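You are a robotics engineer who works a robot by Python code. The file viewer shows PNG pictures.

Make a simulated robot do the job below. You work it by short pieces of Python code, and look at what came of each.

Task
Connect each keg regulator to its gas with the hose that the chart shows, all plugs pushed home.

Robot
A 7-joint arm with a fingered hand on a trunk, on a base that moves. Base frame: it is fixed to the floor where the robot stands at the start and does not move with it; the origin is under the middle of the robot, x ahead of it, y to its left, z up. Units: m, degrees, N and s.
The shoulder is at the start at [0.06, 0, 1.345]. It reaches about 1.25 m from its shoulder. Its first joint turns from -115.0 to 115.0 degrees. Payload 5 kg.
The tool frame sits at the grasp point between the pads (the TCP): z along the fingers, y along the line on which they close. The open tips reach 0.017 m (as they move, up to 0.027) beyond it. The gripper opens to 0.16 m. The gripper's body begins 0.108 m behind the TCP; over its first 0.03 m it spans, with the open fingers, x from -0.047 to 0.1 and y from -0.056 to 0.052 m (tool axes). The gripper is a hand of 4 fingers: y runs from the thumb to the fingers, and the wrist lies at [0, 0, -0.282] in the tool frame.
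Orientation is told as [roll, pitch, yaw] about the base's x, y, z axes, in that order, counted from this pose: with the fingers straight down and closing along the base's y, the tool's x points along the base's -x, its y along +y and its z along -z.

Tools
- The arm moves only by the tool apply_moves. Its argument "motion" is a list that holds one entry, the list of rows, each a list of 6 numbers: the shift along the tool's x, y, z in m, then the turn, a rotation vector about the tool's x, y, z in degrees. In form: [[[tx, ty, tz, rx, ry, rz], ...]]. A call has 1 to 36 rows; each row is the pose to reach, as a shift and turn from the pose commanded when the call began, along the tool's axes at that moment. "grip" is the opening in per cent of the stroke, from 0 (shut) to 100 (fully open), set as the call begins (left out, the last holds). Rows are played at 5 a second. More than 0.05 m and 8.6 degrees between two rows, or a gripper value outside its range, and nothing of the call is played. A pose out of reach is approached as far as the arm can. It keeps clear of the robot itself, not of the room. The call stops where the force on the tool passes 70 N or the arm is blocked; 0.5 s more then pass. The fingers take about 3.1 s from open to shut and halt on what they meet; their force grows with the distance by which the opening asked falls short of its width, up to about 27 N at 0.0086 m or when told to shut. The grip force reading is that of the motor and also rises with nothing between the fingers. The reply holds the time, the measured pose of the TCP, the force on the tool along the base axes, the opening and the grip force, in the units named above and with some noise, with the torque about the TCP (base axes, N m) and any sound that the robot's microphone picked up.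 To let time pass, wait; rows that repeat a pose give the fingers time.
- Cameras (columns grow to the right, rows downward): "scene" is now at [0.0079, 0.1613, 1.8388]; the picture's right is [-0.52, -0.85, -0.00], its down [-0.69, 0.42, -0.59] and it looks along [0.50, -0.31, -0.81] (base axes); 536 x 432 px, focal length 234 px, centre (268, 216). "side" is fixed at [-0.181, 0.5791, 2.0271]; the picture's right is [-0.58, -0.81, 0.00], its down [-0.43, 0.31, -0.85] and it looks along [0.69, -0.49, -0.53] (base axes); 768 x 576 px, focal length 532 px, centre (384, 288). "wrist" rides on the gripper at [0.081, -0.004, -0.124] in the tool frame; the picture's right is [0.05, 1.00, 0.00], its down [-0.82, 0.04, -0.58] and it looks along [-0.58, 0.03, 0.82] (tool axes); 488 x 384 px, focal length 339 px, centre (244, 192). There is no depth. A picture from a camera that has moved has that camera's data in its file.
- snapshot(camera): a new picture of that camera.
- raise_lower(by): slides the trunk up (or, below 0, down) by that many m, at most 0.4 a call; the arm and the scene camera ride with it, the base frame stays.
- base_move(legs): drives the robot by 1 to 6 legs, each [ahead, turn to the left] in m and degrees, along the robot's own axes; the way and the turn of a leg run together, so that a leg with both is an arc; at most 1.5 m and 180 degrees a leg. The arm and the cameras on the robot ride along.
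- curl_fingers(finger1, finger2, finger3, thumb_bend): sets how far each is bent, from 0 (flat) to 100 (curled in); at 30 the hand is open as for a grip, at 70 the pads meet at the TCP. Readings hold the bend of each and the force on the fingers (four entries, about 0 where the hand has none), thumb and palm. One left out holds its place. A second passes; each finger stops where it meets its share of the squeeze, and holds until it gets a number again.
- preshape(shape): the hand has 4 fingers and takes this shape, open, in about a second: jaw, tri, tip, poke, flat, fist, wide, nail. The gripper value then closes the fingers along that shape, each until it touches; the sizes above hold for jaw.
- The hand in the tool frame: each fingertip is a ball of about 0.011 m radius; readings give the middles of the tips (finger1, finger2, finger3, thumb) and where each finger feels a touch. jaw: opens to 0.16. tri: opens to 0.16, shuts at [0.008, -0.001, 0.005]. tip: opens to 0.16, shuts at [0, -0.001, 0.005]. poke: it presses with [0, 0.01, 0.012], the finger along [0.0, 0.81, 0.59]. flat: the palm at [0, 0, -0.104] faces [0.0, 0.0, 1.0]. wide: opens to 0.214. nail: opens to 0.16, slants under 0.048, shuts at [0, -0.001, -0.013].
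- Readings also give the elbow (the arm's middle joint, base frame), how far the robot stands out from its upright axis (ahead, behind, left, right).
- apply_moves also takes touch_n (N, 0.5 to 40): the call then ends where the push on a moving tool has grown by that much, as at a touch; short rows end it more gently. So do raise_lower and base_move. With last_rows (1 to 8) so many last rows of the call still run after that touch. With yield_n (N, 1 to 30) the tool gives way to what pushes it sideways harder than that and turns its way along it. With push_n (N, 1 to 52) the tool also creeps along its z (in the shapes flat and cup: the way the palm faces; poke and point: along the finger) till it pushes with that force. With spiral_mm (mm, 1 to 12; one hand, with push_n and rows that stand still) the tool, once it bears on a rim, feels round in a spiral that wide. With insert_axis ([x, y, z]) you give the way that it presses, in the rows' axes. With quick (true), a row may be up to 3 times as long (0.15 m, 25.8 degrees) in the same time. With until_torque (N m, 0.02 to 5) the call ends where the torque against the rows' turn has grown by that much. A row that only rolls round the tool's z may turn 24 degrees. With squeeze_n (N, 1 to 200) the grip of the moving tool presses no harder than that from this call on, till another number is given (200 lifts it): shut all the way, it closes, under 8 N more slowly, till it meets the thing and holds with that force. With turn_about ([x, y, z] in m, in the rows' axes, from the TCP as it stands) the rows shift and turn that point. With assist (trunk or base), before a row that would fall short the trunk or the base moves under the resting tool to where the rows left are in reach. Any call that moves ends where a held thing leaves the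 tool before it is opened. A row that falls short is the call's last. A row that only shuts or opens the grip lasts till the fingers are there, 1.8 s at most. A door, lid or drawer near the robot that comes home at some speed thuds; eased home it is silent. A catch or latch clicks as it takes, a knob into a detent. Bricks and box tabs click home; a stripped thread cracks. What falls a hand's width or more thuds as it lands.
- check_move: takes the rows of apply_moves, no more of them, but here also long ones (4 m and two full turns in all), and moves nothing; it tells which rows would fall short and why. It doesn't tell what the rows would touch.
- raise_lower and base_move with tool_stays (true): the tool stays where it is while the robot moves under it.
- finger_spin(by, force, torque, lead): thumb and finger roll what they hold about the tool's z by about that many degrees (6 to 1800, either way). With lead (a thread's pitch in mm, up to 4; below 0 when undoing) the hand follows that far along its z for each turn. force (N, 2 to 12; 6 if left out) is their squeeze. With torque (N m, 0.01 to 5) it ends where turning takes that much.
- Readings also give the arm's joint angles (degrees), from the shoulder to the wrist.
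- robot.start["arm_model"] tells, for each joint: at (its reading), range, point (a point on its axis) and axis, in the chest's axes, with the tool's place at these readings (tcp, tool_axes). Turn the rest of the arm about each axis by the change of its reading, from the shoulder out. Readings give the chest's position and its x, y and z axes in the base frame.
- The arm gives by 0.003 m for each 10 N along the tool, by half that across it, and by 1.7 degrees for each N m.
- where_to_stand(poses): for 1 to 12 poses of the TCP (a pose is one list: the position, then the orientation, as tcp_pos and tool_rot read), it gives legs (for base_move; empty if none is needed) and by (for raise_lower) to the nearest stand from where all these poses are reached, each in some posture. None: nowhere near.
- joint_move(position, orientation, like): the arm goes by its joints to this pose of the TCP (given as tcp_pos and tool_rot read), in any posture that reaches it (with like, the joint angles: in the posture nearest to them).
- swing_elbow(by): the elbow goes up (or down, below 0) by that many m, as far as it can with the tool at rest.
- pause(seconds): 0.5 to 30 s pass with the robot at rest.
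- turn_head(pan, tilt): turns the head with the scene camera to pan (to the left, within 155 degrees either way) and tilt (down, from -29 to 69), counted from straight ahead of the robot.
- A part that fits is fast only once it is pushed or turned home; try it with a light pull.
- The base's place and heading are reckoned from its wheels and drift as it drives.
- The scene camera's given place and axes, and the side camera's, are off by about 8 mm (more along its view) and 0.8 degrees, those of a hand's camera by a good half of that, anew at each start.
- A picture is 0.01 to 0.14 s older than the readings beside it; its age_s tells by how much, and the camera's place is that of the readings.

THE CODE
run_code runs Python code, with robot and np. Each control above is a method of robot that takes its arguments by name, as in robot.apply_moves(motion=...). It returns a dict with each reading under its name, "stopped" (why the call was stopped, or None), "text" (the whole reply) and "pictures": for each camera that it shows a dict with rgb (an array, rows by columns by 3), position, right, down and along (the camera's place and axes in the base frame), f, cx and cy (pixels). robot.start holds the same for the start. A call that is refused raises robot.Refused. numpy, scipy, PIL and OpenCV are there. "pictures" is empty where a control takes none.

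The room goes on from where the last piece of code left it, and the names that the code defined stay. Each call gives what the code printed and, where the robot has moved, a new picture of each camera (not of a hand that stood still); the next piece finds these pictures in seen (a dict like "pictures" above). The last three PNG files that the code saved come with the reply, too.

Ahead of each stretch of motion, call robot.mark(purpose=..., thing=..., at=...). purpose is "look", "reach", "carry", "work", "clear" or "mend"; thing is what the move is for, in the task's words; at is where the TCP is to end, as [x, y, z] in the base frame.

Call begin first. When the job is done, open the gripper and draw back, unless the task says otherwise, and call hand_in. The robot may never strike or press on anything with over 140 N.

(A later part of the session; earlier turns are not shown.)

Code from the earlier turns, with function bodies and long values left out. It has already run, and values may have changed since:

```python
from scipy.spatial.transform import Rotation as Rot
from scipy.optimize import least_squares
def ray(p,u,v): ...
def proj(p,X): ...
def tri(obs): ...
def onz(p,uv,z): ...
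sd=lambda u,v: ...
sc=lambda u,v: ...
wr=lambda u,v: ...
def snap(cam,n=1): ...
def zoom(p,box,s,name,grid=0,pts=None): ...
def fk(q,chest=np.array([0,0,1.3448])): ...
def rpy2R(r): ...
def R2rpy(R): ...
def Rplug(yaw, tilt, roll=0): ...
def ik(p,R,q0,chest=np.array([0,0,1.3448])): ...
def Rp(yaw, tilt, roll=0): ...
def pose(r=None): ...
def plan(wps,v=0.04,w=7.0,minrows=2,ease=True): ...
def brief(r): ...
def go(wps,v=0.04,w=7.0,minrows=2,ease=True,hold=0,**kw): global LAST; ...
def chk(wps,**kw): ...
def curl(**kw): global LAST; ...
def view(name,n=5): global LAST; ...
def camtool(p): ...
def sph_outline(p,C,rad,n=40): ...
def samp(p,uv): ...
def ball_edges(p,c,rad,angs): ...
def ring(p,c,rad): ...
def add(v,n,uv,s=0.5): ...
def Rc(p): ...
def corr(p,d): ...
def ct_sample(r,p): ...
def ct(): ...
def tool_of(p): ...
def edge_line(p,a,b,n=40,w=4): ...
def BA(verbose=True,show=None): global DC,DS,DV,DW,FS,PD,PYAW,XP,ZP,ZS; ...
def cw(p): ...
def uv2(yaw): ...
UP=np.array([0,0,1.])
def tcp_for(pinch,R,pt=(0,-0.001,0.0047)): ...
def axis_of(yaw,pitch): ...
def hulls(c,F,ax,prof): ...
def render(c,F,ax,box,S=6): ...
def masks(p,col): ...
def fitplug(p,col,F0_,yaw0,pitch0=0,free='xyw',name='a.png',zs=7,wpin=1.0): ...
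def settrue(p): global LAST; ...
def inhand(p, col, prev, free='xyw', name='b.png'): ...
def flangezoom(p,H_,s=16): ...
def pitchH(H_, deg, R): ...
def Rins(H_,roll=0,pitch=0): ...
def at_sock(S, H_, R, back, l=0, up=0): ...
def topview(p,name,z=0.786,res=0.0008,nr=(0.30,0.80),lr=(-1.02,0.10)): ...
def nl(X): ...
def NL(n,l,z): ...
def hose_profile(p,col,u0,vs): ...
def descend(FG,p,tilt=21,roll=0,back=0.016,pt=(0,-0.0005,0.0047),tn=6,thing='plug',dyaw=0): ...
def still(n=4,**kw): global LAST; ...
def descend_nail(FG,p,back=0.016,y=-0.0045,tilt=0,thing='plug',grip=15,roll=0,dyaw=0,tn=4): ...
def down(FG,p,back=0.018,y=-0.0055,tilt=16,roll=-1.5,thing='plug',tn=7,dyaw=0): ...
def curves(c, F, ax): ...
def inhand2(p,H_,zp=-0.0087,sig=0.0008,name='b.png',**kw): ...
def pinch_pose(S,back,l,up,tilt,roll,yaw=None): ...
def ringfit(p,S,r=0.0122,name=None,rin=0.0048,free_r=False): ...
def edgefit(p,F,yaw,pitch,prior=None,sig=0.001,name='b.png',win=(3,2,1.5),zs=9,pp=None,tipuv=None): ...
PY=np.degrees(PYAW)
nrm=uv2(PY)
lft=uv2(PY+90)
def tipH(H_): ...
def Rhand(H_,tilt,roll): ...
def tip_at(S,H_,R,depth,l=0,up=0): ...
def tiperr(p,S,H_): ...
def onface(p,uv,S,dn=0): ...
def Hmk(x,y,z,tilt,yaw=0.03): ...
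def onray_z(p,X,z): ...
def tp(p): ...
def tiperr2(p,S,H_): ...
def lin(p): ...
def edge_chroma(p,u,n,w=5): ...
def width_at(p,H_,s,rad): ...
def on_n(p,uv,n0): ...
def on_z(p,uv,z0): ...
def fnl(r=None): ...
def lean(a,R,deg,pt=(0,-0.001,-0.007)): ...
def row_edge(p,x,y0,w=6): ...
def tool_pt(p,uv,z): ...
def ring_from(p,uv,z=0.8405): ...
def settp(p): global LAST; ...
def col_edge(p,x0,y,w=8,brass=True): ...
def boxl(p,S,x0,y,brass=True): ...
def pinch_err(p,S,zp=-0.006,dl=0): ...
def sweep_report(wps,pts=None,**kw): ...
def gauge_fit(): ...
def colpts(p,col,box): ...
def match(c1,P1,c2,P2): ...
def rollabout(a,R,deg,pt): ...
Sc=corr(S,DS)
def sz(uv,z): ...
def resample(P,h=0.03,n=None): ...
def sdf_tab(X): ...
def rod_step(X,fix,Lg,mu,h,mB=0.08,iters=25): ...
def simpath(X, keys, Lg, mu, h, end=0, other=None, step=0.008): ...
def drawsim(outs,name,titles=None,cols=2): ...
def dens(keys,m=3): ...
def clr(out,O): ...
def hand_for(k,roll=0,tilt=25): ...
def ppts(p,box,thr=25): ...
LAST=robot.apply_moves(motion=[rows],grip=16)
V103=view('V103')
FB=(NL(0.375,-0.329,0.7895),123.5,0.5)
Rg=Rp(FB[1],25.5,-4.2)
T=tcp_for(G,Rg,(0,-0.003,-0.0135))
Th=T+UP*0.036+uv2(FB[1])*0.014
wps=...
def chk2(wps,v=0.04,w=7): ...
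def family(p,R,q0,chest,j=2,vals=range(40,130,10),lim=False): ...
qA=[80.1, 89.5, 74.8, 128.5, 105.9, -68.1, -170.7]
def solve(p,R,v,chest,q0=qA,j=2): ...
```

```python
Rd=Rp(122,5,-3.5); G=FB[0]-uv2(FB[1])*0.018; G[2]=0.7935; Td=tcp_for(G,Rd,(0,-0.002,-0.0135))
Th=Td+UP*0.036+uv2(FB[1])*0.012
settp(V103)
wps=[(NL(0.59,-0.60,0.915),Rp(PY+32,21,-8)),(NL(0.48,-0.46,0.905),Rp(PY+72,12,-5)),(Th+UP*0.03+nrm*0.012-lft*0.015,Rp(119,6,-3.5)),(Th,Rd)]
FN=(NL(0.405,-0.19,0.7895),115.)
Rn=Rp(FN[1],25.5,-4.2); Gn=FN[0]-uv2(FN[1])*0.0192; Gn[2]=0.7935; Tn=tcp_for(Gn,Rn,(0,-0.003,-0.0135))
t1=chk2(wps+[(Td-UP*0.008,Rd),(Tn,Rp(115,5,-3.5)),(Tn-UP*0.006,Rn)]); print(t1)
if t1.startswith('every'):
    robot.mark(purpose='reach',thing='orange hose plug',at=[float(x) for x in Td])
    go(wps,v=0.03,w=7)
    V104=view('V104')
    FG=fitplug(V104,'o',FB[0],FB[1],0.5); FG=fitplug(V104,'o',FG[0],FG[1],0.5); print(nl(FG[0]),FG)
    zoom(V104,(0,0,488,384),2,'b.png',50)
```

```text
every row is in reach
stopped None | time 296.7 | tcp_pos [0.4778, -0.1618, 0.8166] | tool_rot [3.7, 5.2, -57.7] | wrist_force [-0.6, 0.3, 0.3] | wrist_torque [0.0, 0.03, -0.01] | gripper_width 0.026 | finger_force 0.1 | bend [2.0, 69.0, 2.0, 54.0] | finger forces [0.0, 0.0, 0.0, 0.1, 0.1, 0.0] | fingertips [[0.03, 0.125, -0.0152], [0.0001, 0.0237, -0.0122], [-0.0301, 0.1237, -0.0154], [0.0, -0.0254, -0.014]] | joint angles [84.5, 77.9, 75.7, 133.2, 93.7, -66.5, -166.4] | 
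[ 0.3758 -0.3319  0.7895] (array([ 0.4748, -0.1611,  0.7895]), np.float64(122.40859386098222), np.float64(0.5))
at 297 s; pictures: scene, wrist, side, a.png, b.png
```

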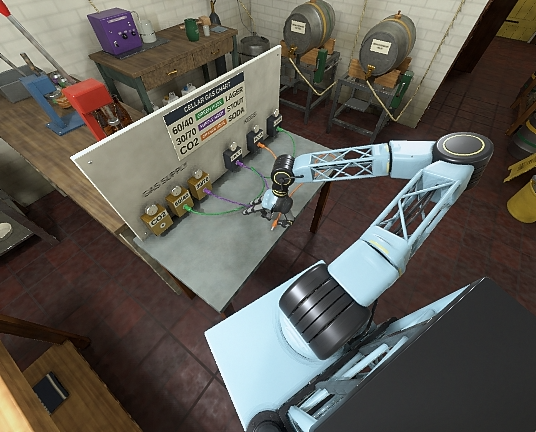

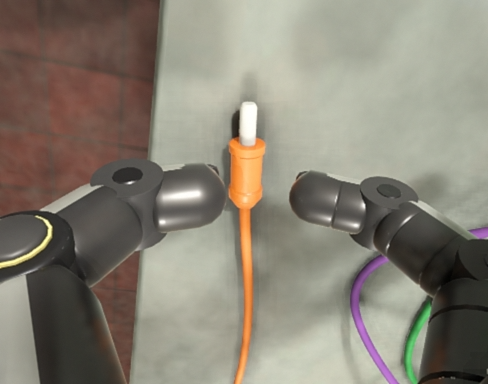

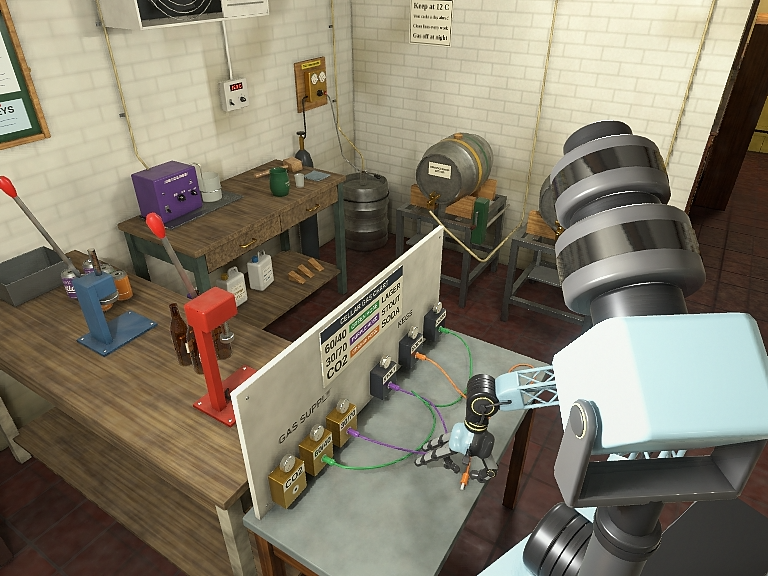

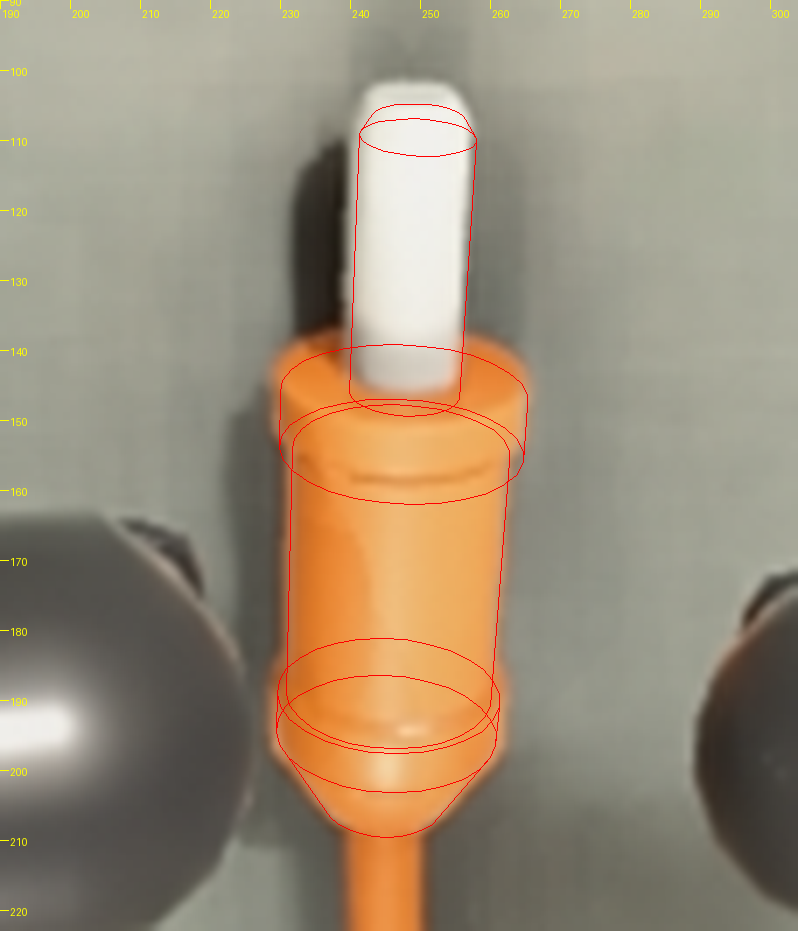

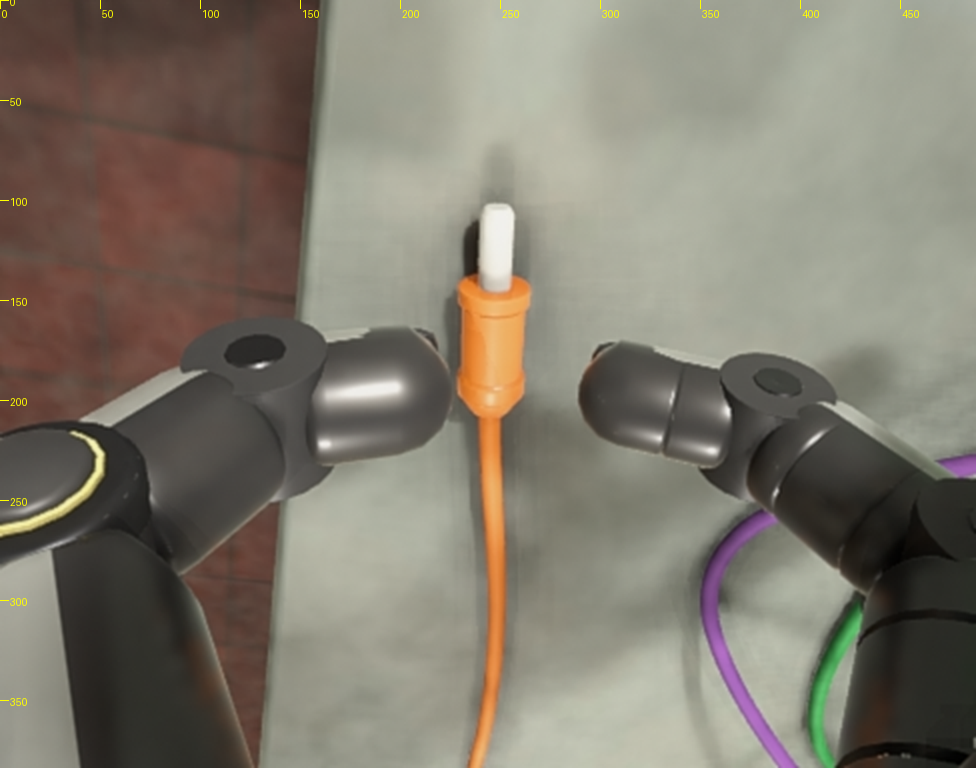

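```python
a,R=settp(V104); off=a-tool_of(V104)[0]; print(off)
yaw=FG[1]; Rd=Rp(yaw,5,-3.5); G=FG[0]+off*[1,1,0]-uv2(yaw)*0.0155; G[2]=0.7935; Td=tcp_for(G,Rd,(0,-0.002,-0.0135))
print([nl(Td+Rd@q).round(3) for q in np.array(LAST['fingertips'])])
go([(Td+UP*0.018+uv2(yaw)*0.007,Rd),(Td+UP*0.004,Rd),(Td-UP*0.006,Rd)],v=0.004,touch_n=6,ease=False)
V105=view('V105')
zoom(V105,(0,0,488,384),2,'b.png',50)
```

```text
[-0.0002  0.0006 -0.0007]
[array([ 0.498, -0.296,  0.806]), array([ 0.404, -0.342,  0.794]), array([ 0.507, -0.355,  0.8  ]), array([ 0.355, -0.351,  0.793])]
stopped stopped in row 12: the force on the tool changed by as much as was asked; the commanded pose now lies on the row's line, as far along as the tool got | time 299.8 | tcp_pos [0.4841, -0.1716, 0.7794] | tool_rot [3.2, 5.0, -57.3] | wrist_force [0.4, -1.5, 2.7] | wrist_torque [0.01, 0.03, 0.02] | gripper_width 0.0257 | finger_force 0.1 | bend [2.0, 69.0, 2.0, 54.0] | finger forces [0.0, 0.0, 0.0, 0.0, 3.0, 0.0] | fingertips [[0.03, 0.125, -0.0152], [0.0001, 0.0237, -0.0122], [-0.0301, 0.1237, -0.0154], [0.0, -0.0254, -0.014]] | joint angles [83.3, 79.4, 72.0, 131.1, 90.8, -65.4, -167.5] | 
  >> touch: [-, -, -, [-0.0023, -0.0267, -0.0021]]
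  >> stopped in row 12: the force on the tool changed by as much as was asked; the commanded pose now lies on the row's line, as far along as the tool got
at 300 s; pictures: scene, wrist, side, b.png
```

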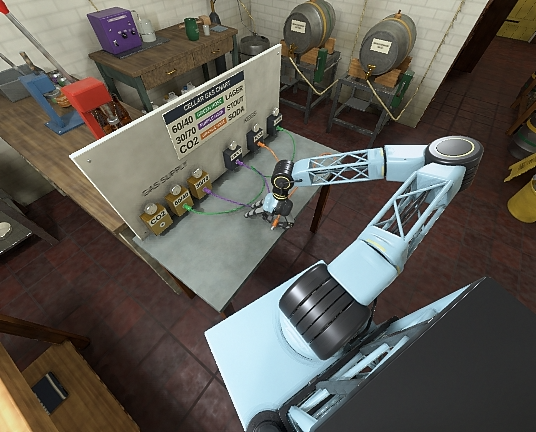

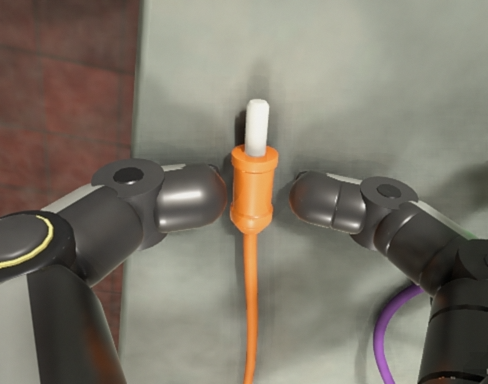

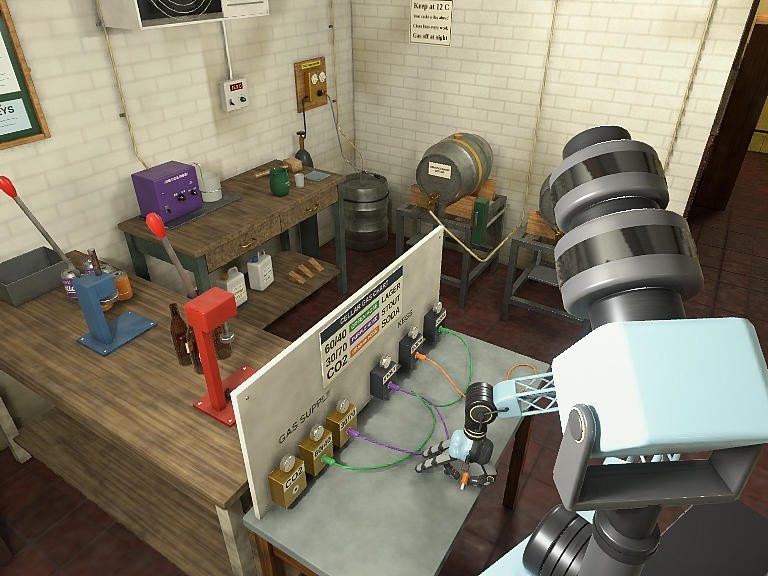

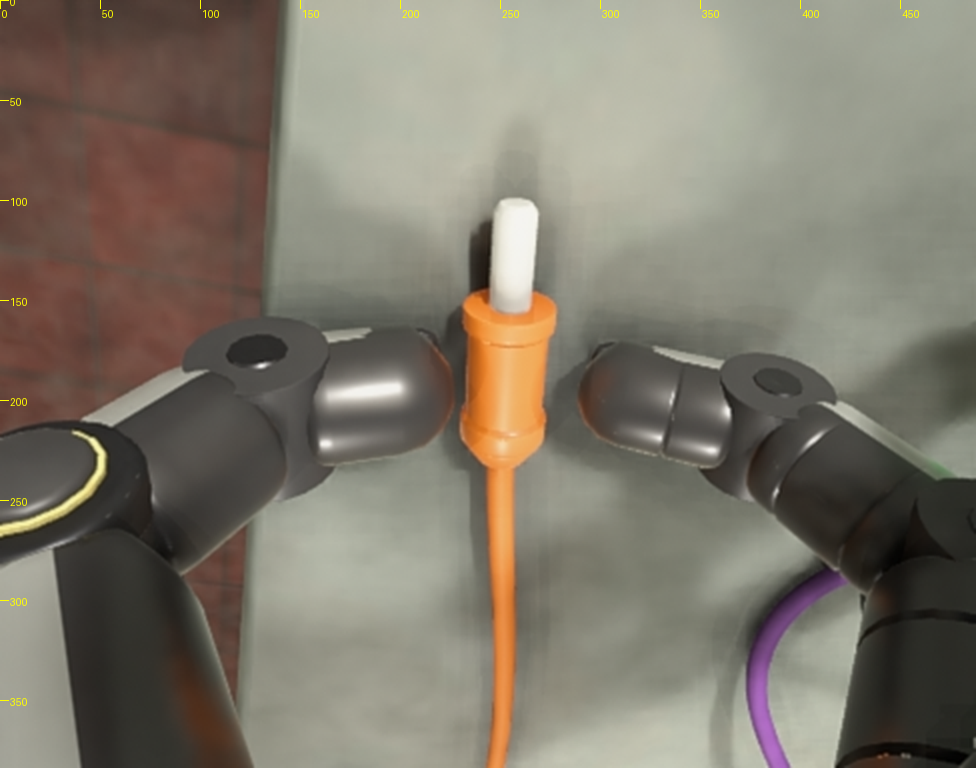

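```python
still(5,grip=0,squeeze_n=10)
V106=view('V106')
```

```text
stopped None | time 301.7 | tcp_pos [0.485, -0.1715, 0.7807] | tool_rot [3.8, 4.8, -57.2] | wrist_force [1.6, 1.8, 4.6] | wrist_torque [0.23, -0.42, -0.01] | gripper_width 0.012 | finger_force 9.5 | bend [21.0, 73.0, 14.0, 57.0] | finger forces [1.8, 8.3, 2.9, 0.1, 8.6, 0.0] | fingertips [[0.0297, 0.1022, 0.0004], [0.0001, 0.0148, -0.0127], [-0.0295, 0.11, -0.0042], [-0.0001, -0.0199, -0.014]] | joint angles [83.7, 79.6, 72.1, 131.3, 90.4, -64.9, -167.6] | 
  >> mean force: [0.05, -0.29, 2.73]
  >> touch: [[0.0298, 0.101, 0.0098], [0.0001, 0.0072, -0.0101], [-0.0313, 0.1099, 0.0053], [0.0001, -0.0108, -0.0124]]
at 302 s; pictures: scene, wrist, side
```

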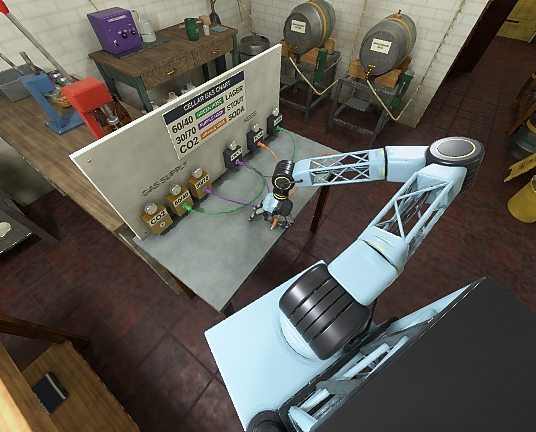

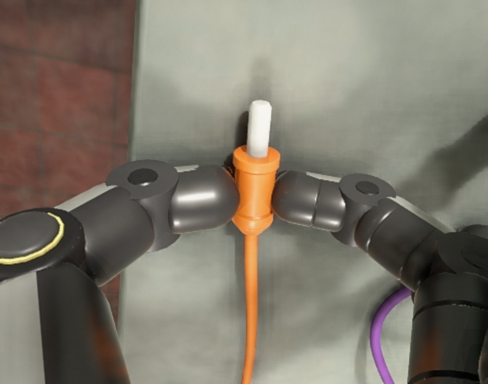

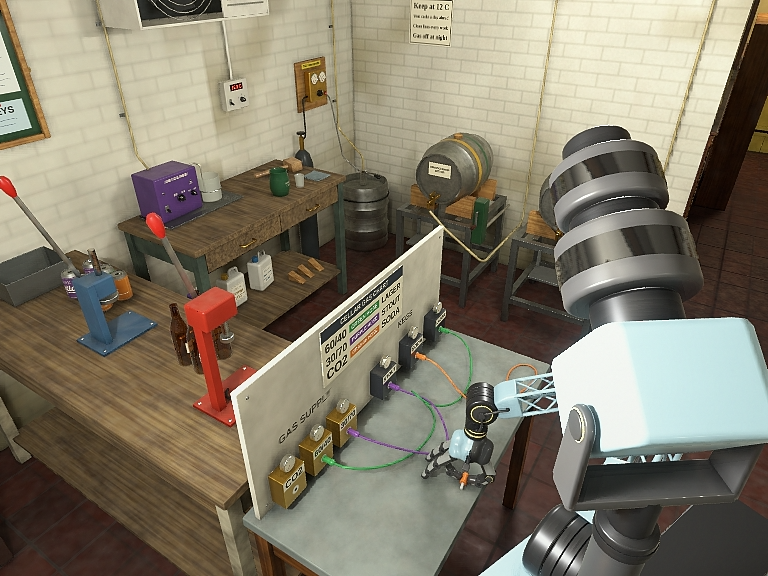

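```python
a,R=settp(V106); pt=np.array([0,-0.002,-0.0135]); G0=a+R@pt; print(nl(G0))
Gn=FN[0]-uv2(FN[1])*0.017
def wp(s,z,yaw,tilt,roll):
    g=G0+(Gn-G0)*s; g[2]=z; Rq=Rp(yaw,tilt,roll); return (tcp_for(g,Rq,pt),Rq)
wps=[wp(0.05,G0[2]+0.004,122,5.5,-7),wp(0.5,0.8005,118,13,-9),wp(0.95,0.8005,115,24,-9),wp(1,0.7972,115,25.5,-6)]
t1=chk2(wps,0.012,3); print(t1)
if t1.startswith('every'):
    robot.mark(purpose='carry',thing='orange hose plug (slide it to where the wrist can take it for CO2)',at=[float(x) for x in wps[-1][0]])
    go(wps,v=0.012,w=3)
    V107=view('V107')
    H2=inhand2(V107,Hmk(0.016,-0.001,-0.005,15,0),zp=-0.009,sig=0.0005)
```

```text
[ 0.3785 -0.3472  0.7939]
every row is in reach
stopped None | time 305.2 | tcp_pos [0.4535, -0.0282, 0.7884] | tool_rot [8.2, 24.7, -62.1] | wrist_force [-1.5, -4.8, 12.0] | wrist_torque [0.17, -1.25, -0.45] | gripper_width 0.0118 | finger_force 10.6 | bend [27.0, 73.0, 22.0, 57.0] | finger forces [0.0, 8.1, 12.2, 0.0, 8.6, 0.0] | fingertips [[0.03, 0.0947, 0.0036], [0.0001, 0.0148, -0.0127], [-0.0302, 0.1014, 0.0003], [-0.0001, -0.0199, -0.014]] | joint angles [81.3, 88.1, 73.6, 134.6, 100.6, -59.6, -159.7] | 
  >> touch: [-, [-0.0006, 0.007, -0.0094], [-0.0342, 0.0999, 0.0072], [-0.0003, -0.0106, -0.0117]]
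edgefit [ 0.4471 -0.0183  0.8021] [116.5  18.7] sd [0.11 0.05 0.48 0.33 0.53] rms 1.29 n 42
  in hand [ 0.0173 -0.0012 -0.0081] [0.9942 0.008  0.1074] tilt 6.2 at pinch [ 0.     -0.0014 -0.01  ] tip [ 0.0374 -0.0011 -0.0059]
at 305 s; pictures: scene, wrist, side, b.png
```

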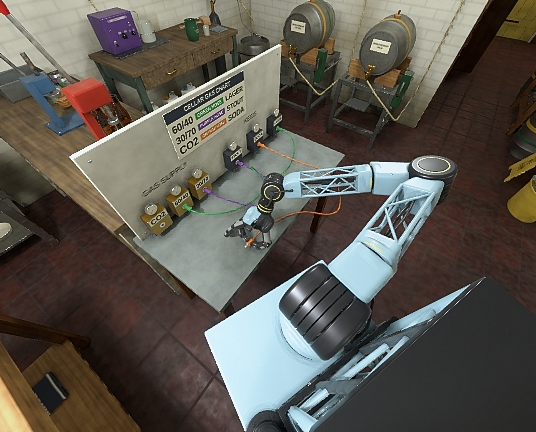

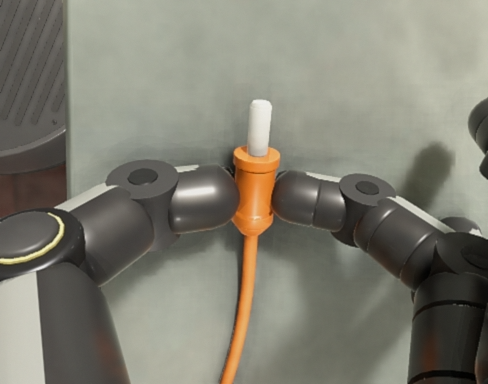

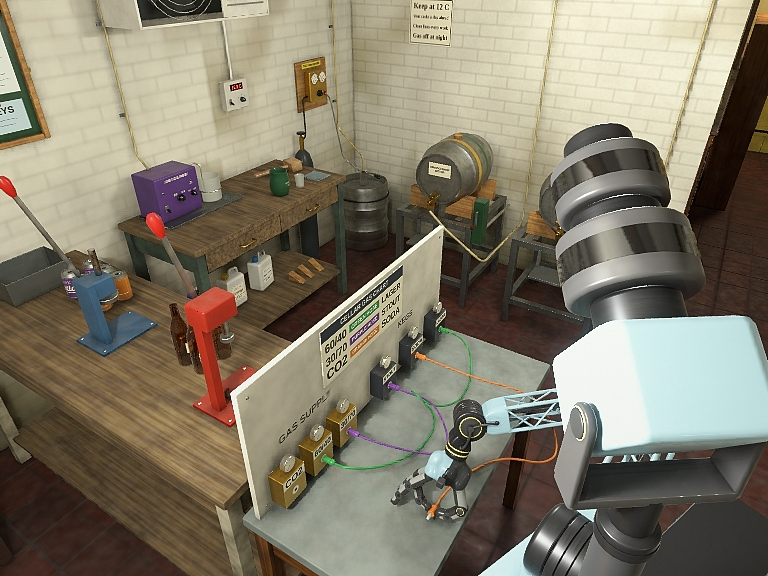

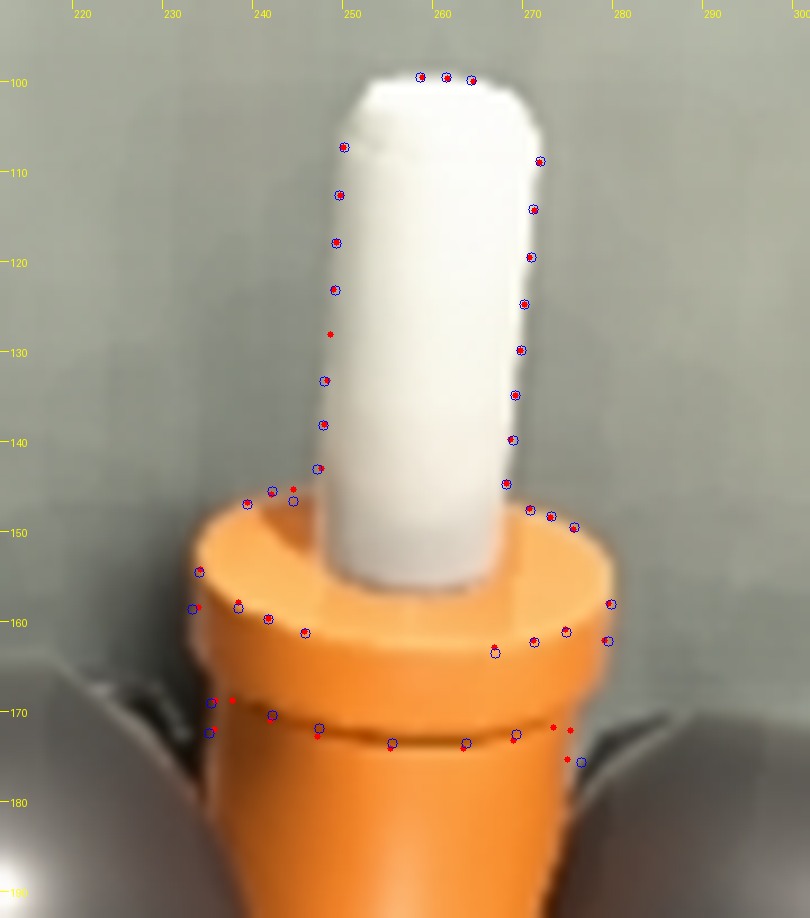

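```python
S2=dict(Sc); S2['rgb']=np.mean([robot.snapshot(camera='side')['pictures']['side']['rgb'].astype(float) for i in range(5)],0)
ps=[robot.snapshot(camera='scene')['pictures']['scene'] for i in range(6)]
C2=dict(ps[-1]); C2['rgb']=np.mean([p['rgb'].astype(float) for p in ps],0)
zoom(S2,(390,320,590,540),5,'a.png',20)
zoom(C2,(220,120,370,270),7,'b.png',10)
topview(C2,'c.png',nr=(0.15,0.8))
```

```text
at 306 s; pictures: a.png, b.png, c.png
```

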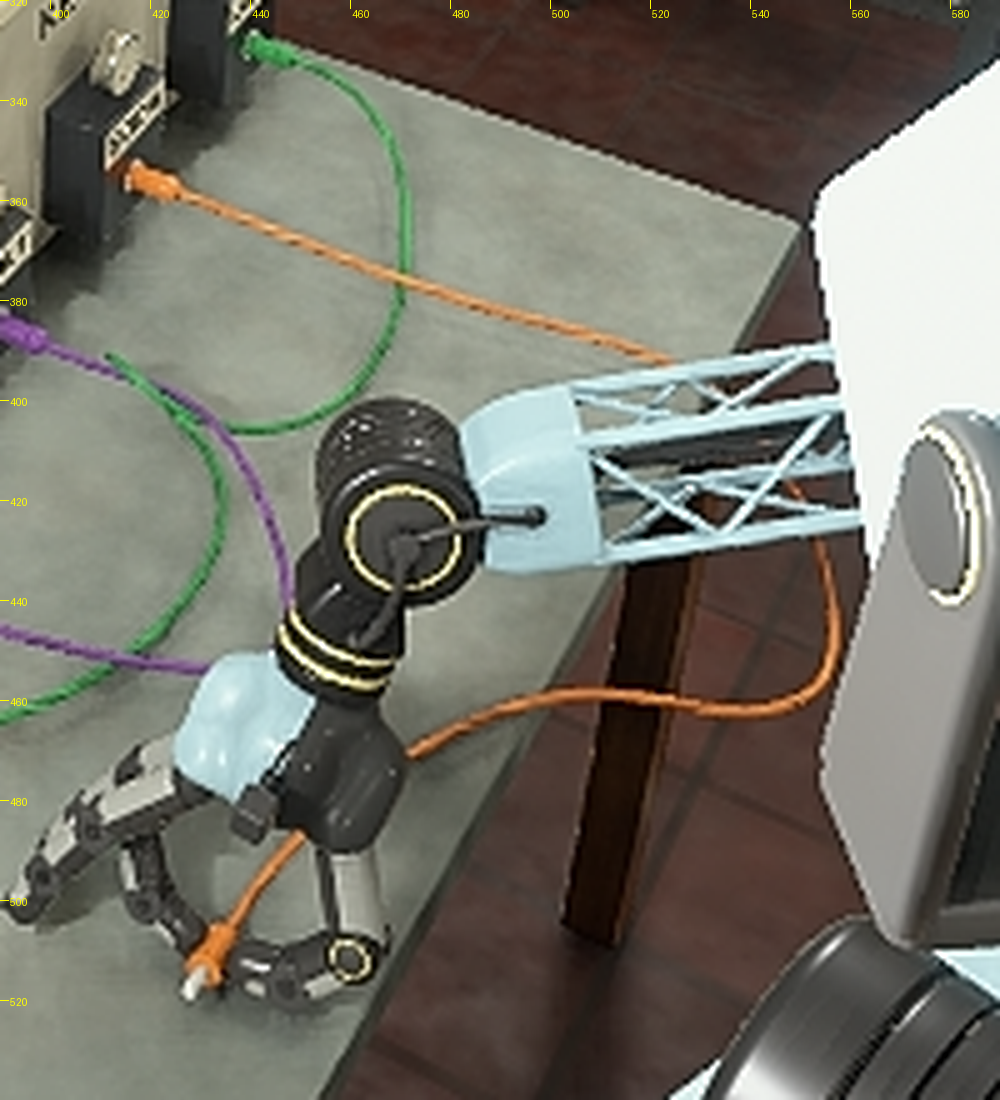

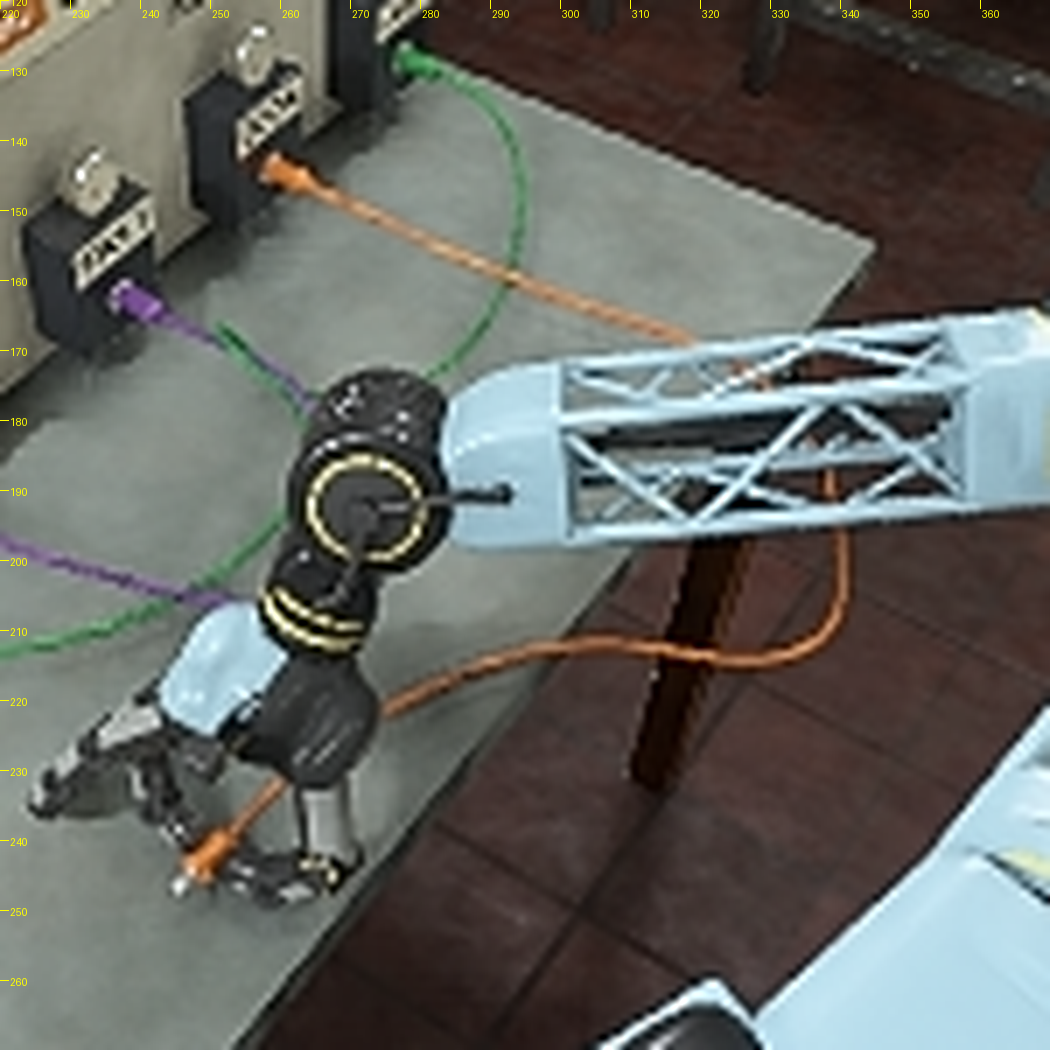

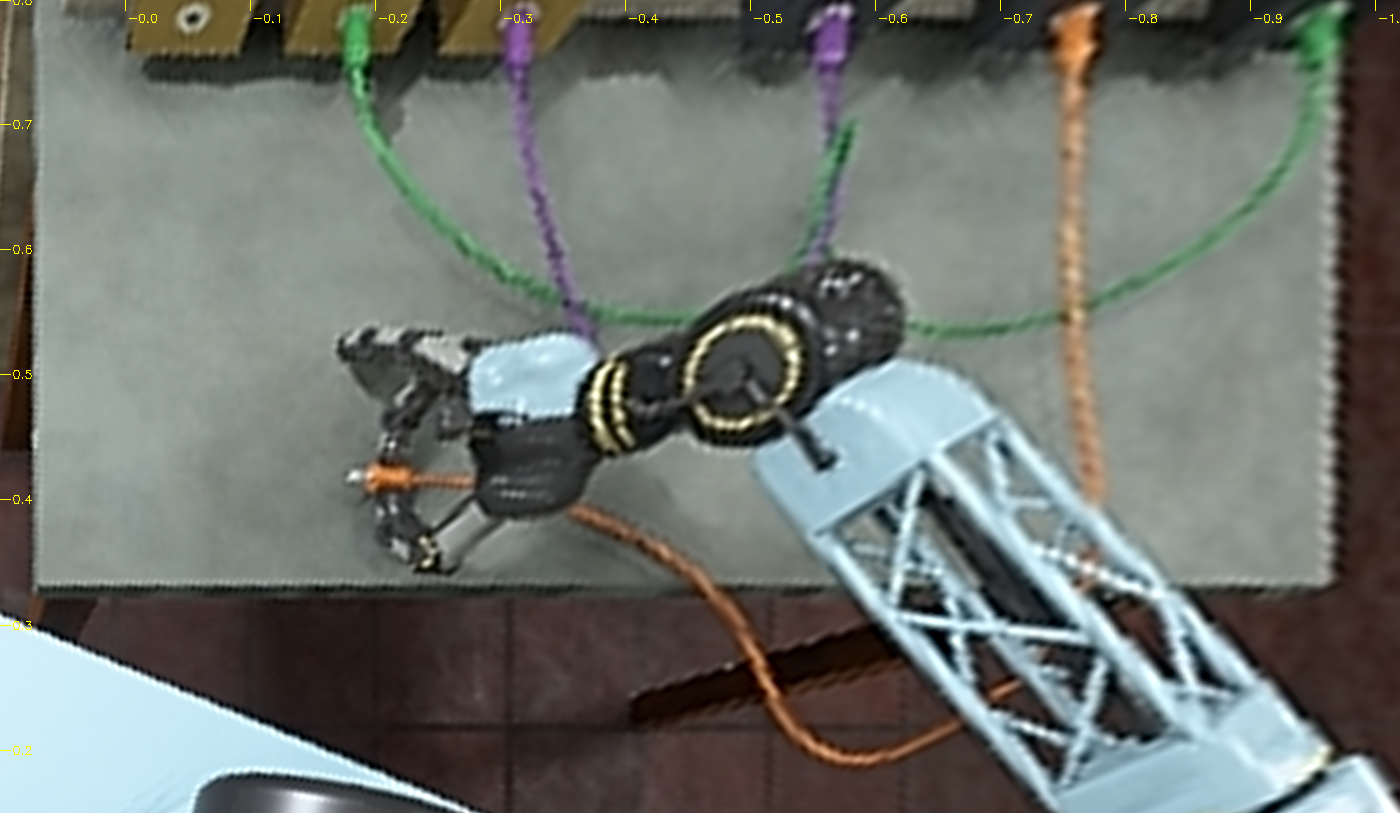

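```python
a,R=settp(V107); G0=a+R@pt; print(nl(G0))
FN=(NL(0.49,-0.06,0.7895),PY+66)
Gn=FN[0]-uv2(FN[1])*0.017
wps=[wp(0.03,0.803,114.5,25,-12),wp(0.5,0.805,100,25,-15),wp(0.95,0.803,FN[1]+1,25,-15),wp(1,0.7992,FN[1],25,-15)]
Rn=Rp(FN[1],25.5,-4.2); g=Gn.copy(); g[2]=0.79
t1=chk2(wps+[(tcp_for(g,Rn,pt),Rn)],0.012,3); print(t1)
if t1.startswith('every'):
    robot.mark(purpose='carry',thing='orange hose plug (toward CO2, drawing the slack back onto the table)',at=[float(x) for x in wps[-1][0]])
    go(wps,v=0.012,w=3.5)
    V108=view('V108')
    H2=inhand2(V108,H2,zp=-0.0095,sig=0.0005)
    S2=dict(Sc); S2['rgb']=np.mean([robot.snapshot(camera='side')['pictures']['side']['rgb'].astype(float) for i in range(5)],0)
    topview(S2,'a.png',nr=(0.15,0.8))
```

```text
[ 0.4044 -0.2071  0.8001]
every row is in reach
stopped None | time 309.6 | tcp_pos [0.4785, 0.1228, 0.7836] | tool_rot [14.0, 23.8, -84.4] | wrist_force [0.8, -3.9, 9.2] | wrist_torque [-0.14, 0.18, 0.02] | gripper_width 0.0117 | finger_force 9.7 | bend [27.0, 73.0, 27.0, 57.0] | finger forces [0.1, 10.0, 1.5, 0.0, 18.0, 0.0] | fingertips [[0.03, 0.0947, 0.0036], [0.0001, 0.0148, -0.0127], [-0.0298, 0.0946, 0.0044], [-0.0001, -0.0194, -0.0151]] | joint angles [66.2, 96.0, 73.7, 144.3, 64.9, -59.3, -100.4] | 
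  >> touch: [-, [0.0, 0.0077, -0.0097], [-0.0344, 0.0928, 0.0119], [-0.0006, -0.01, -0.0112]]
edgefit [0.4741 0.1343 0.7976] [94.  14.3] sd [0.13 0.04 0.35 0.34 0.43] rms 1.42 n 45
  in hand [ 0.0166 -0.001  -0.0068] [ 0.9862 -0.0128  0.1652] tilt 9.5 at pinch [ 0.     -0.0008 -0.0095] tip [ 0.0367 -0.0012 -0.0034]
at 310 s; pictures: scene, wrist, side, b.png, a.png
```

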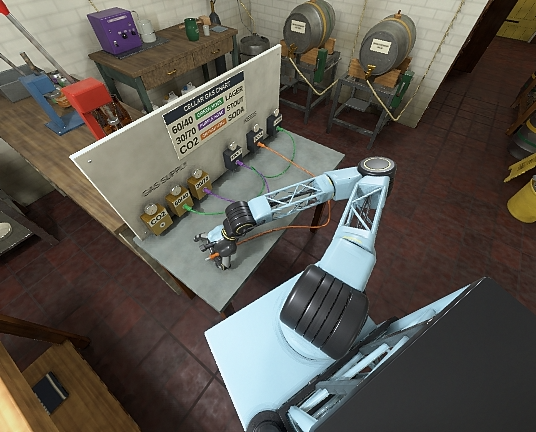

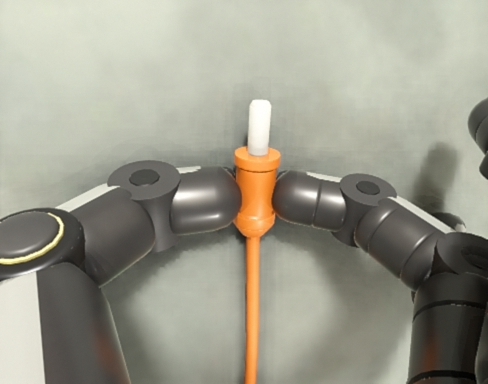

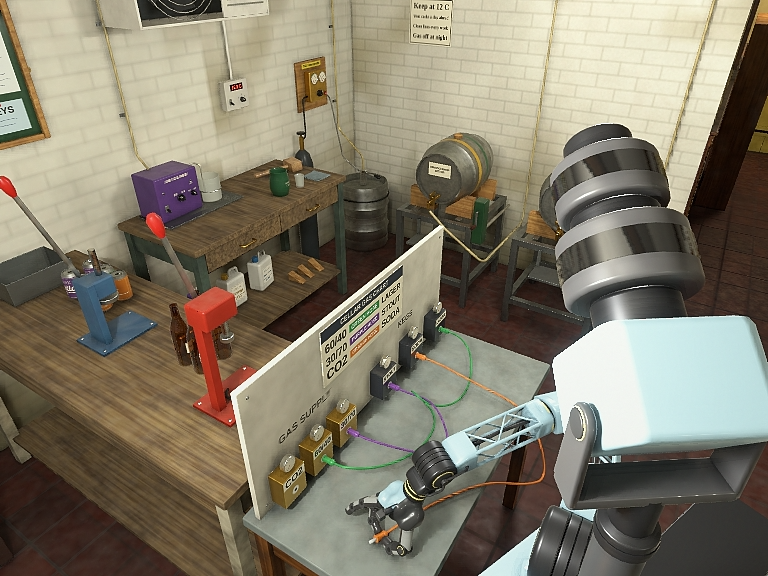

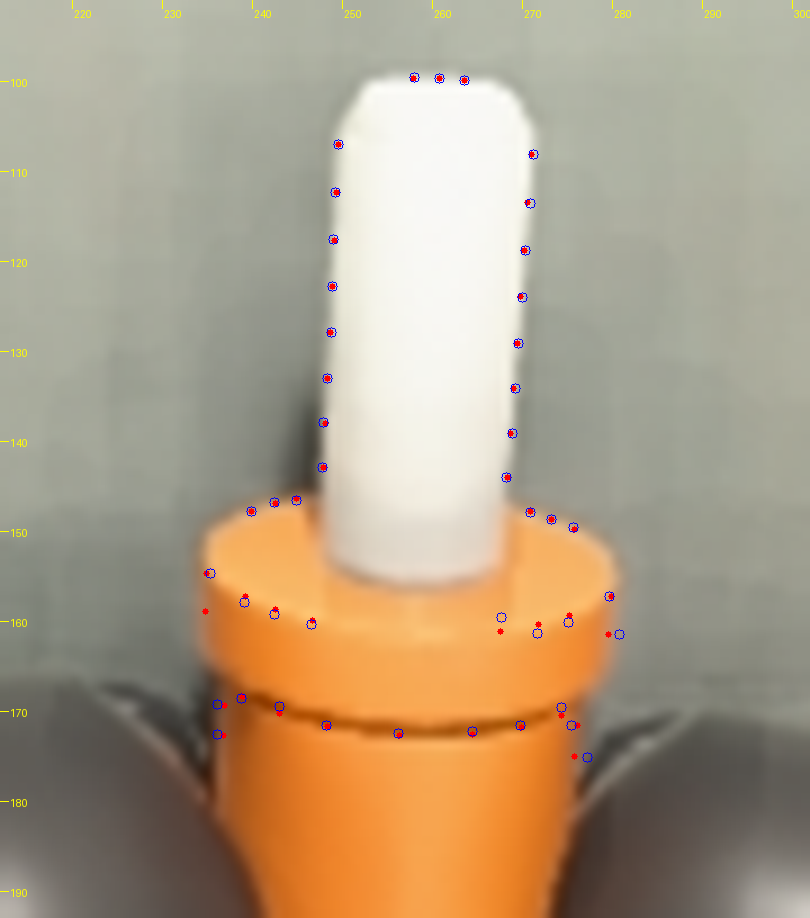

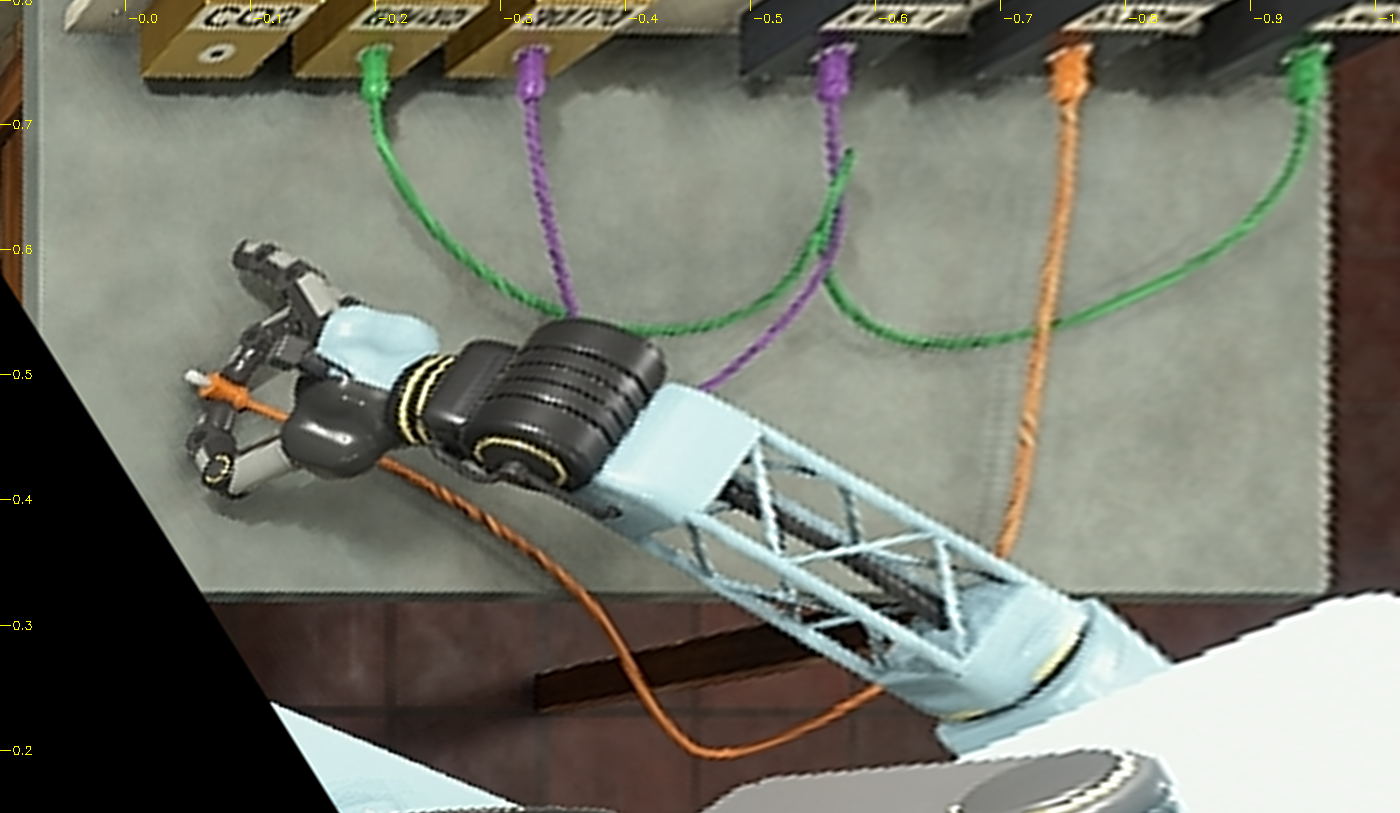

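```python
a,R=settp(V108); off=a-tool_of(V108)[0]; F=a+R@H2[0]; ax=R@H2[1]; yaw=np.degrees(np.arctan2(ax[1],ax[0])); print(nl(F),yaw,nl(a+R@pt))
yaw=90.5
Rg=Rp(yaw,25.5,-4.2); G=F+uv2(yaw)*0.0005-uv2(yaw)*0.0192; G[2]=0.7985; Tq=tcp_for(G,Rg,(0,-0.003,-0.0135))
robot.mark(purpose='reach',thing='orange hose plug (firm grip)',at=[float(x) for x in Tq-UP*0.003])
rows=plan([(a+UP*0.0015,R)],0.001,3,2,False)[-2:]+plan([(Tq,Rg)],0.004,3,4,False)
LAST=robot.apply_moves(motion=[rows],grip=16,squeeze_n=200); brief(LAST)
V109=view('V109',3)
F0=F.copy()-off; F0[2]=0.7895
FG=fitplug(V109,'o',F0,yaw,0.5); FG=fitplug(V109,'o',FG[0],FG[1],0.5); print(nl(FG[0]),FG)
a,R=tool_of(V109); print('plug in tool',R.T@(FG[0]-a), R.T@axis_of(FG[1],0.5))
```

```text
[ 0.4898 -0.0588  0.7965] 93.95003668177742 [ 0.4821 -0.075   0.7956]
stopped None | time 313.0 | tcp_pos [0.4779, 0.123, 0.7851] | tool_rot [4.8, 25.3, -87.6] | wrist_force [2.1, -0.2, 5.7] | wrist_torque [-0.05, 0.09, 0.01] | gripper_width 0.0287 | finger_force 0.1 | bend [2.0, 69.0, 2.0, 53.0] | finger forces [0.0, 0.0, 0.1, 0.0, 5.4, 0.1] | fingertips [[0.0299, 0.1234, -0.0146], [-0.0004, 0.0247, -0.0117], [-0.0299, 0.1242, -0.0155], [0.0, -0.0285, -0.012]] | joint angles [64.8, 94.3, 75.4, 139.6, 78.8, -58.3, -106.0] | 
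  >> touch: [-, -, -, [-0.0083, -0.0218, 0.0001]]
  >> heard: thud, thud
[ 0.4889 -0.0604  0.7895] (array([0.4743, 0.1331, 0.7895]), np.float64(90.38607801338708), np.float64(0.5))
plug in tool [ 0.0117 -0.0028  0.0001] [ 0.9072 -0.0002  0.4208]
at 313 s; pictures: scene, wrist, side, a.png
```

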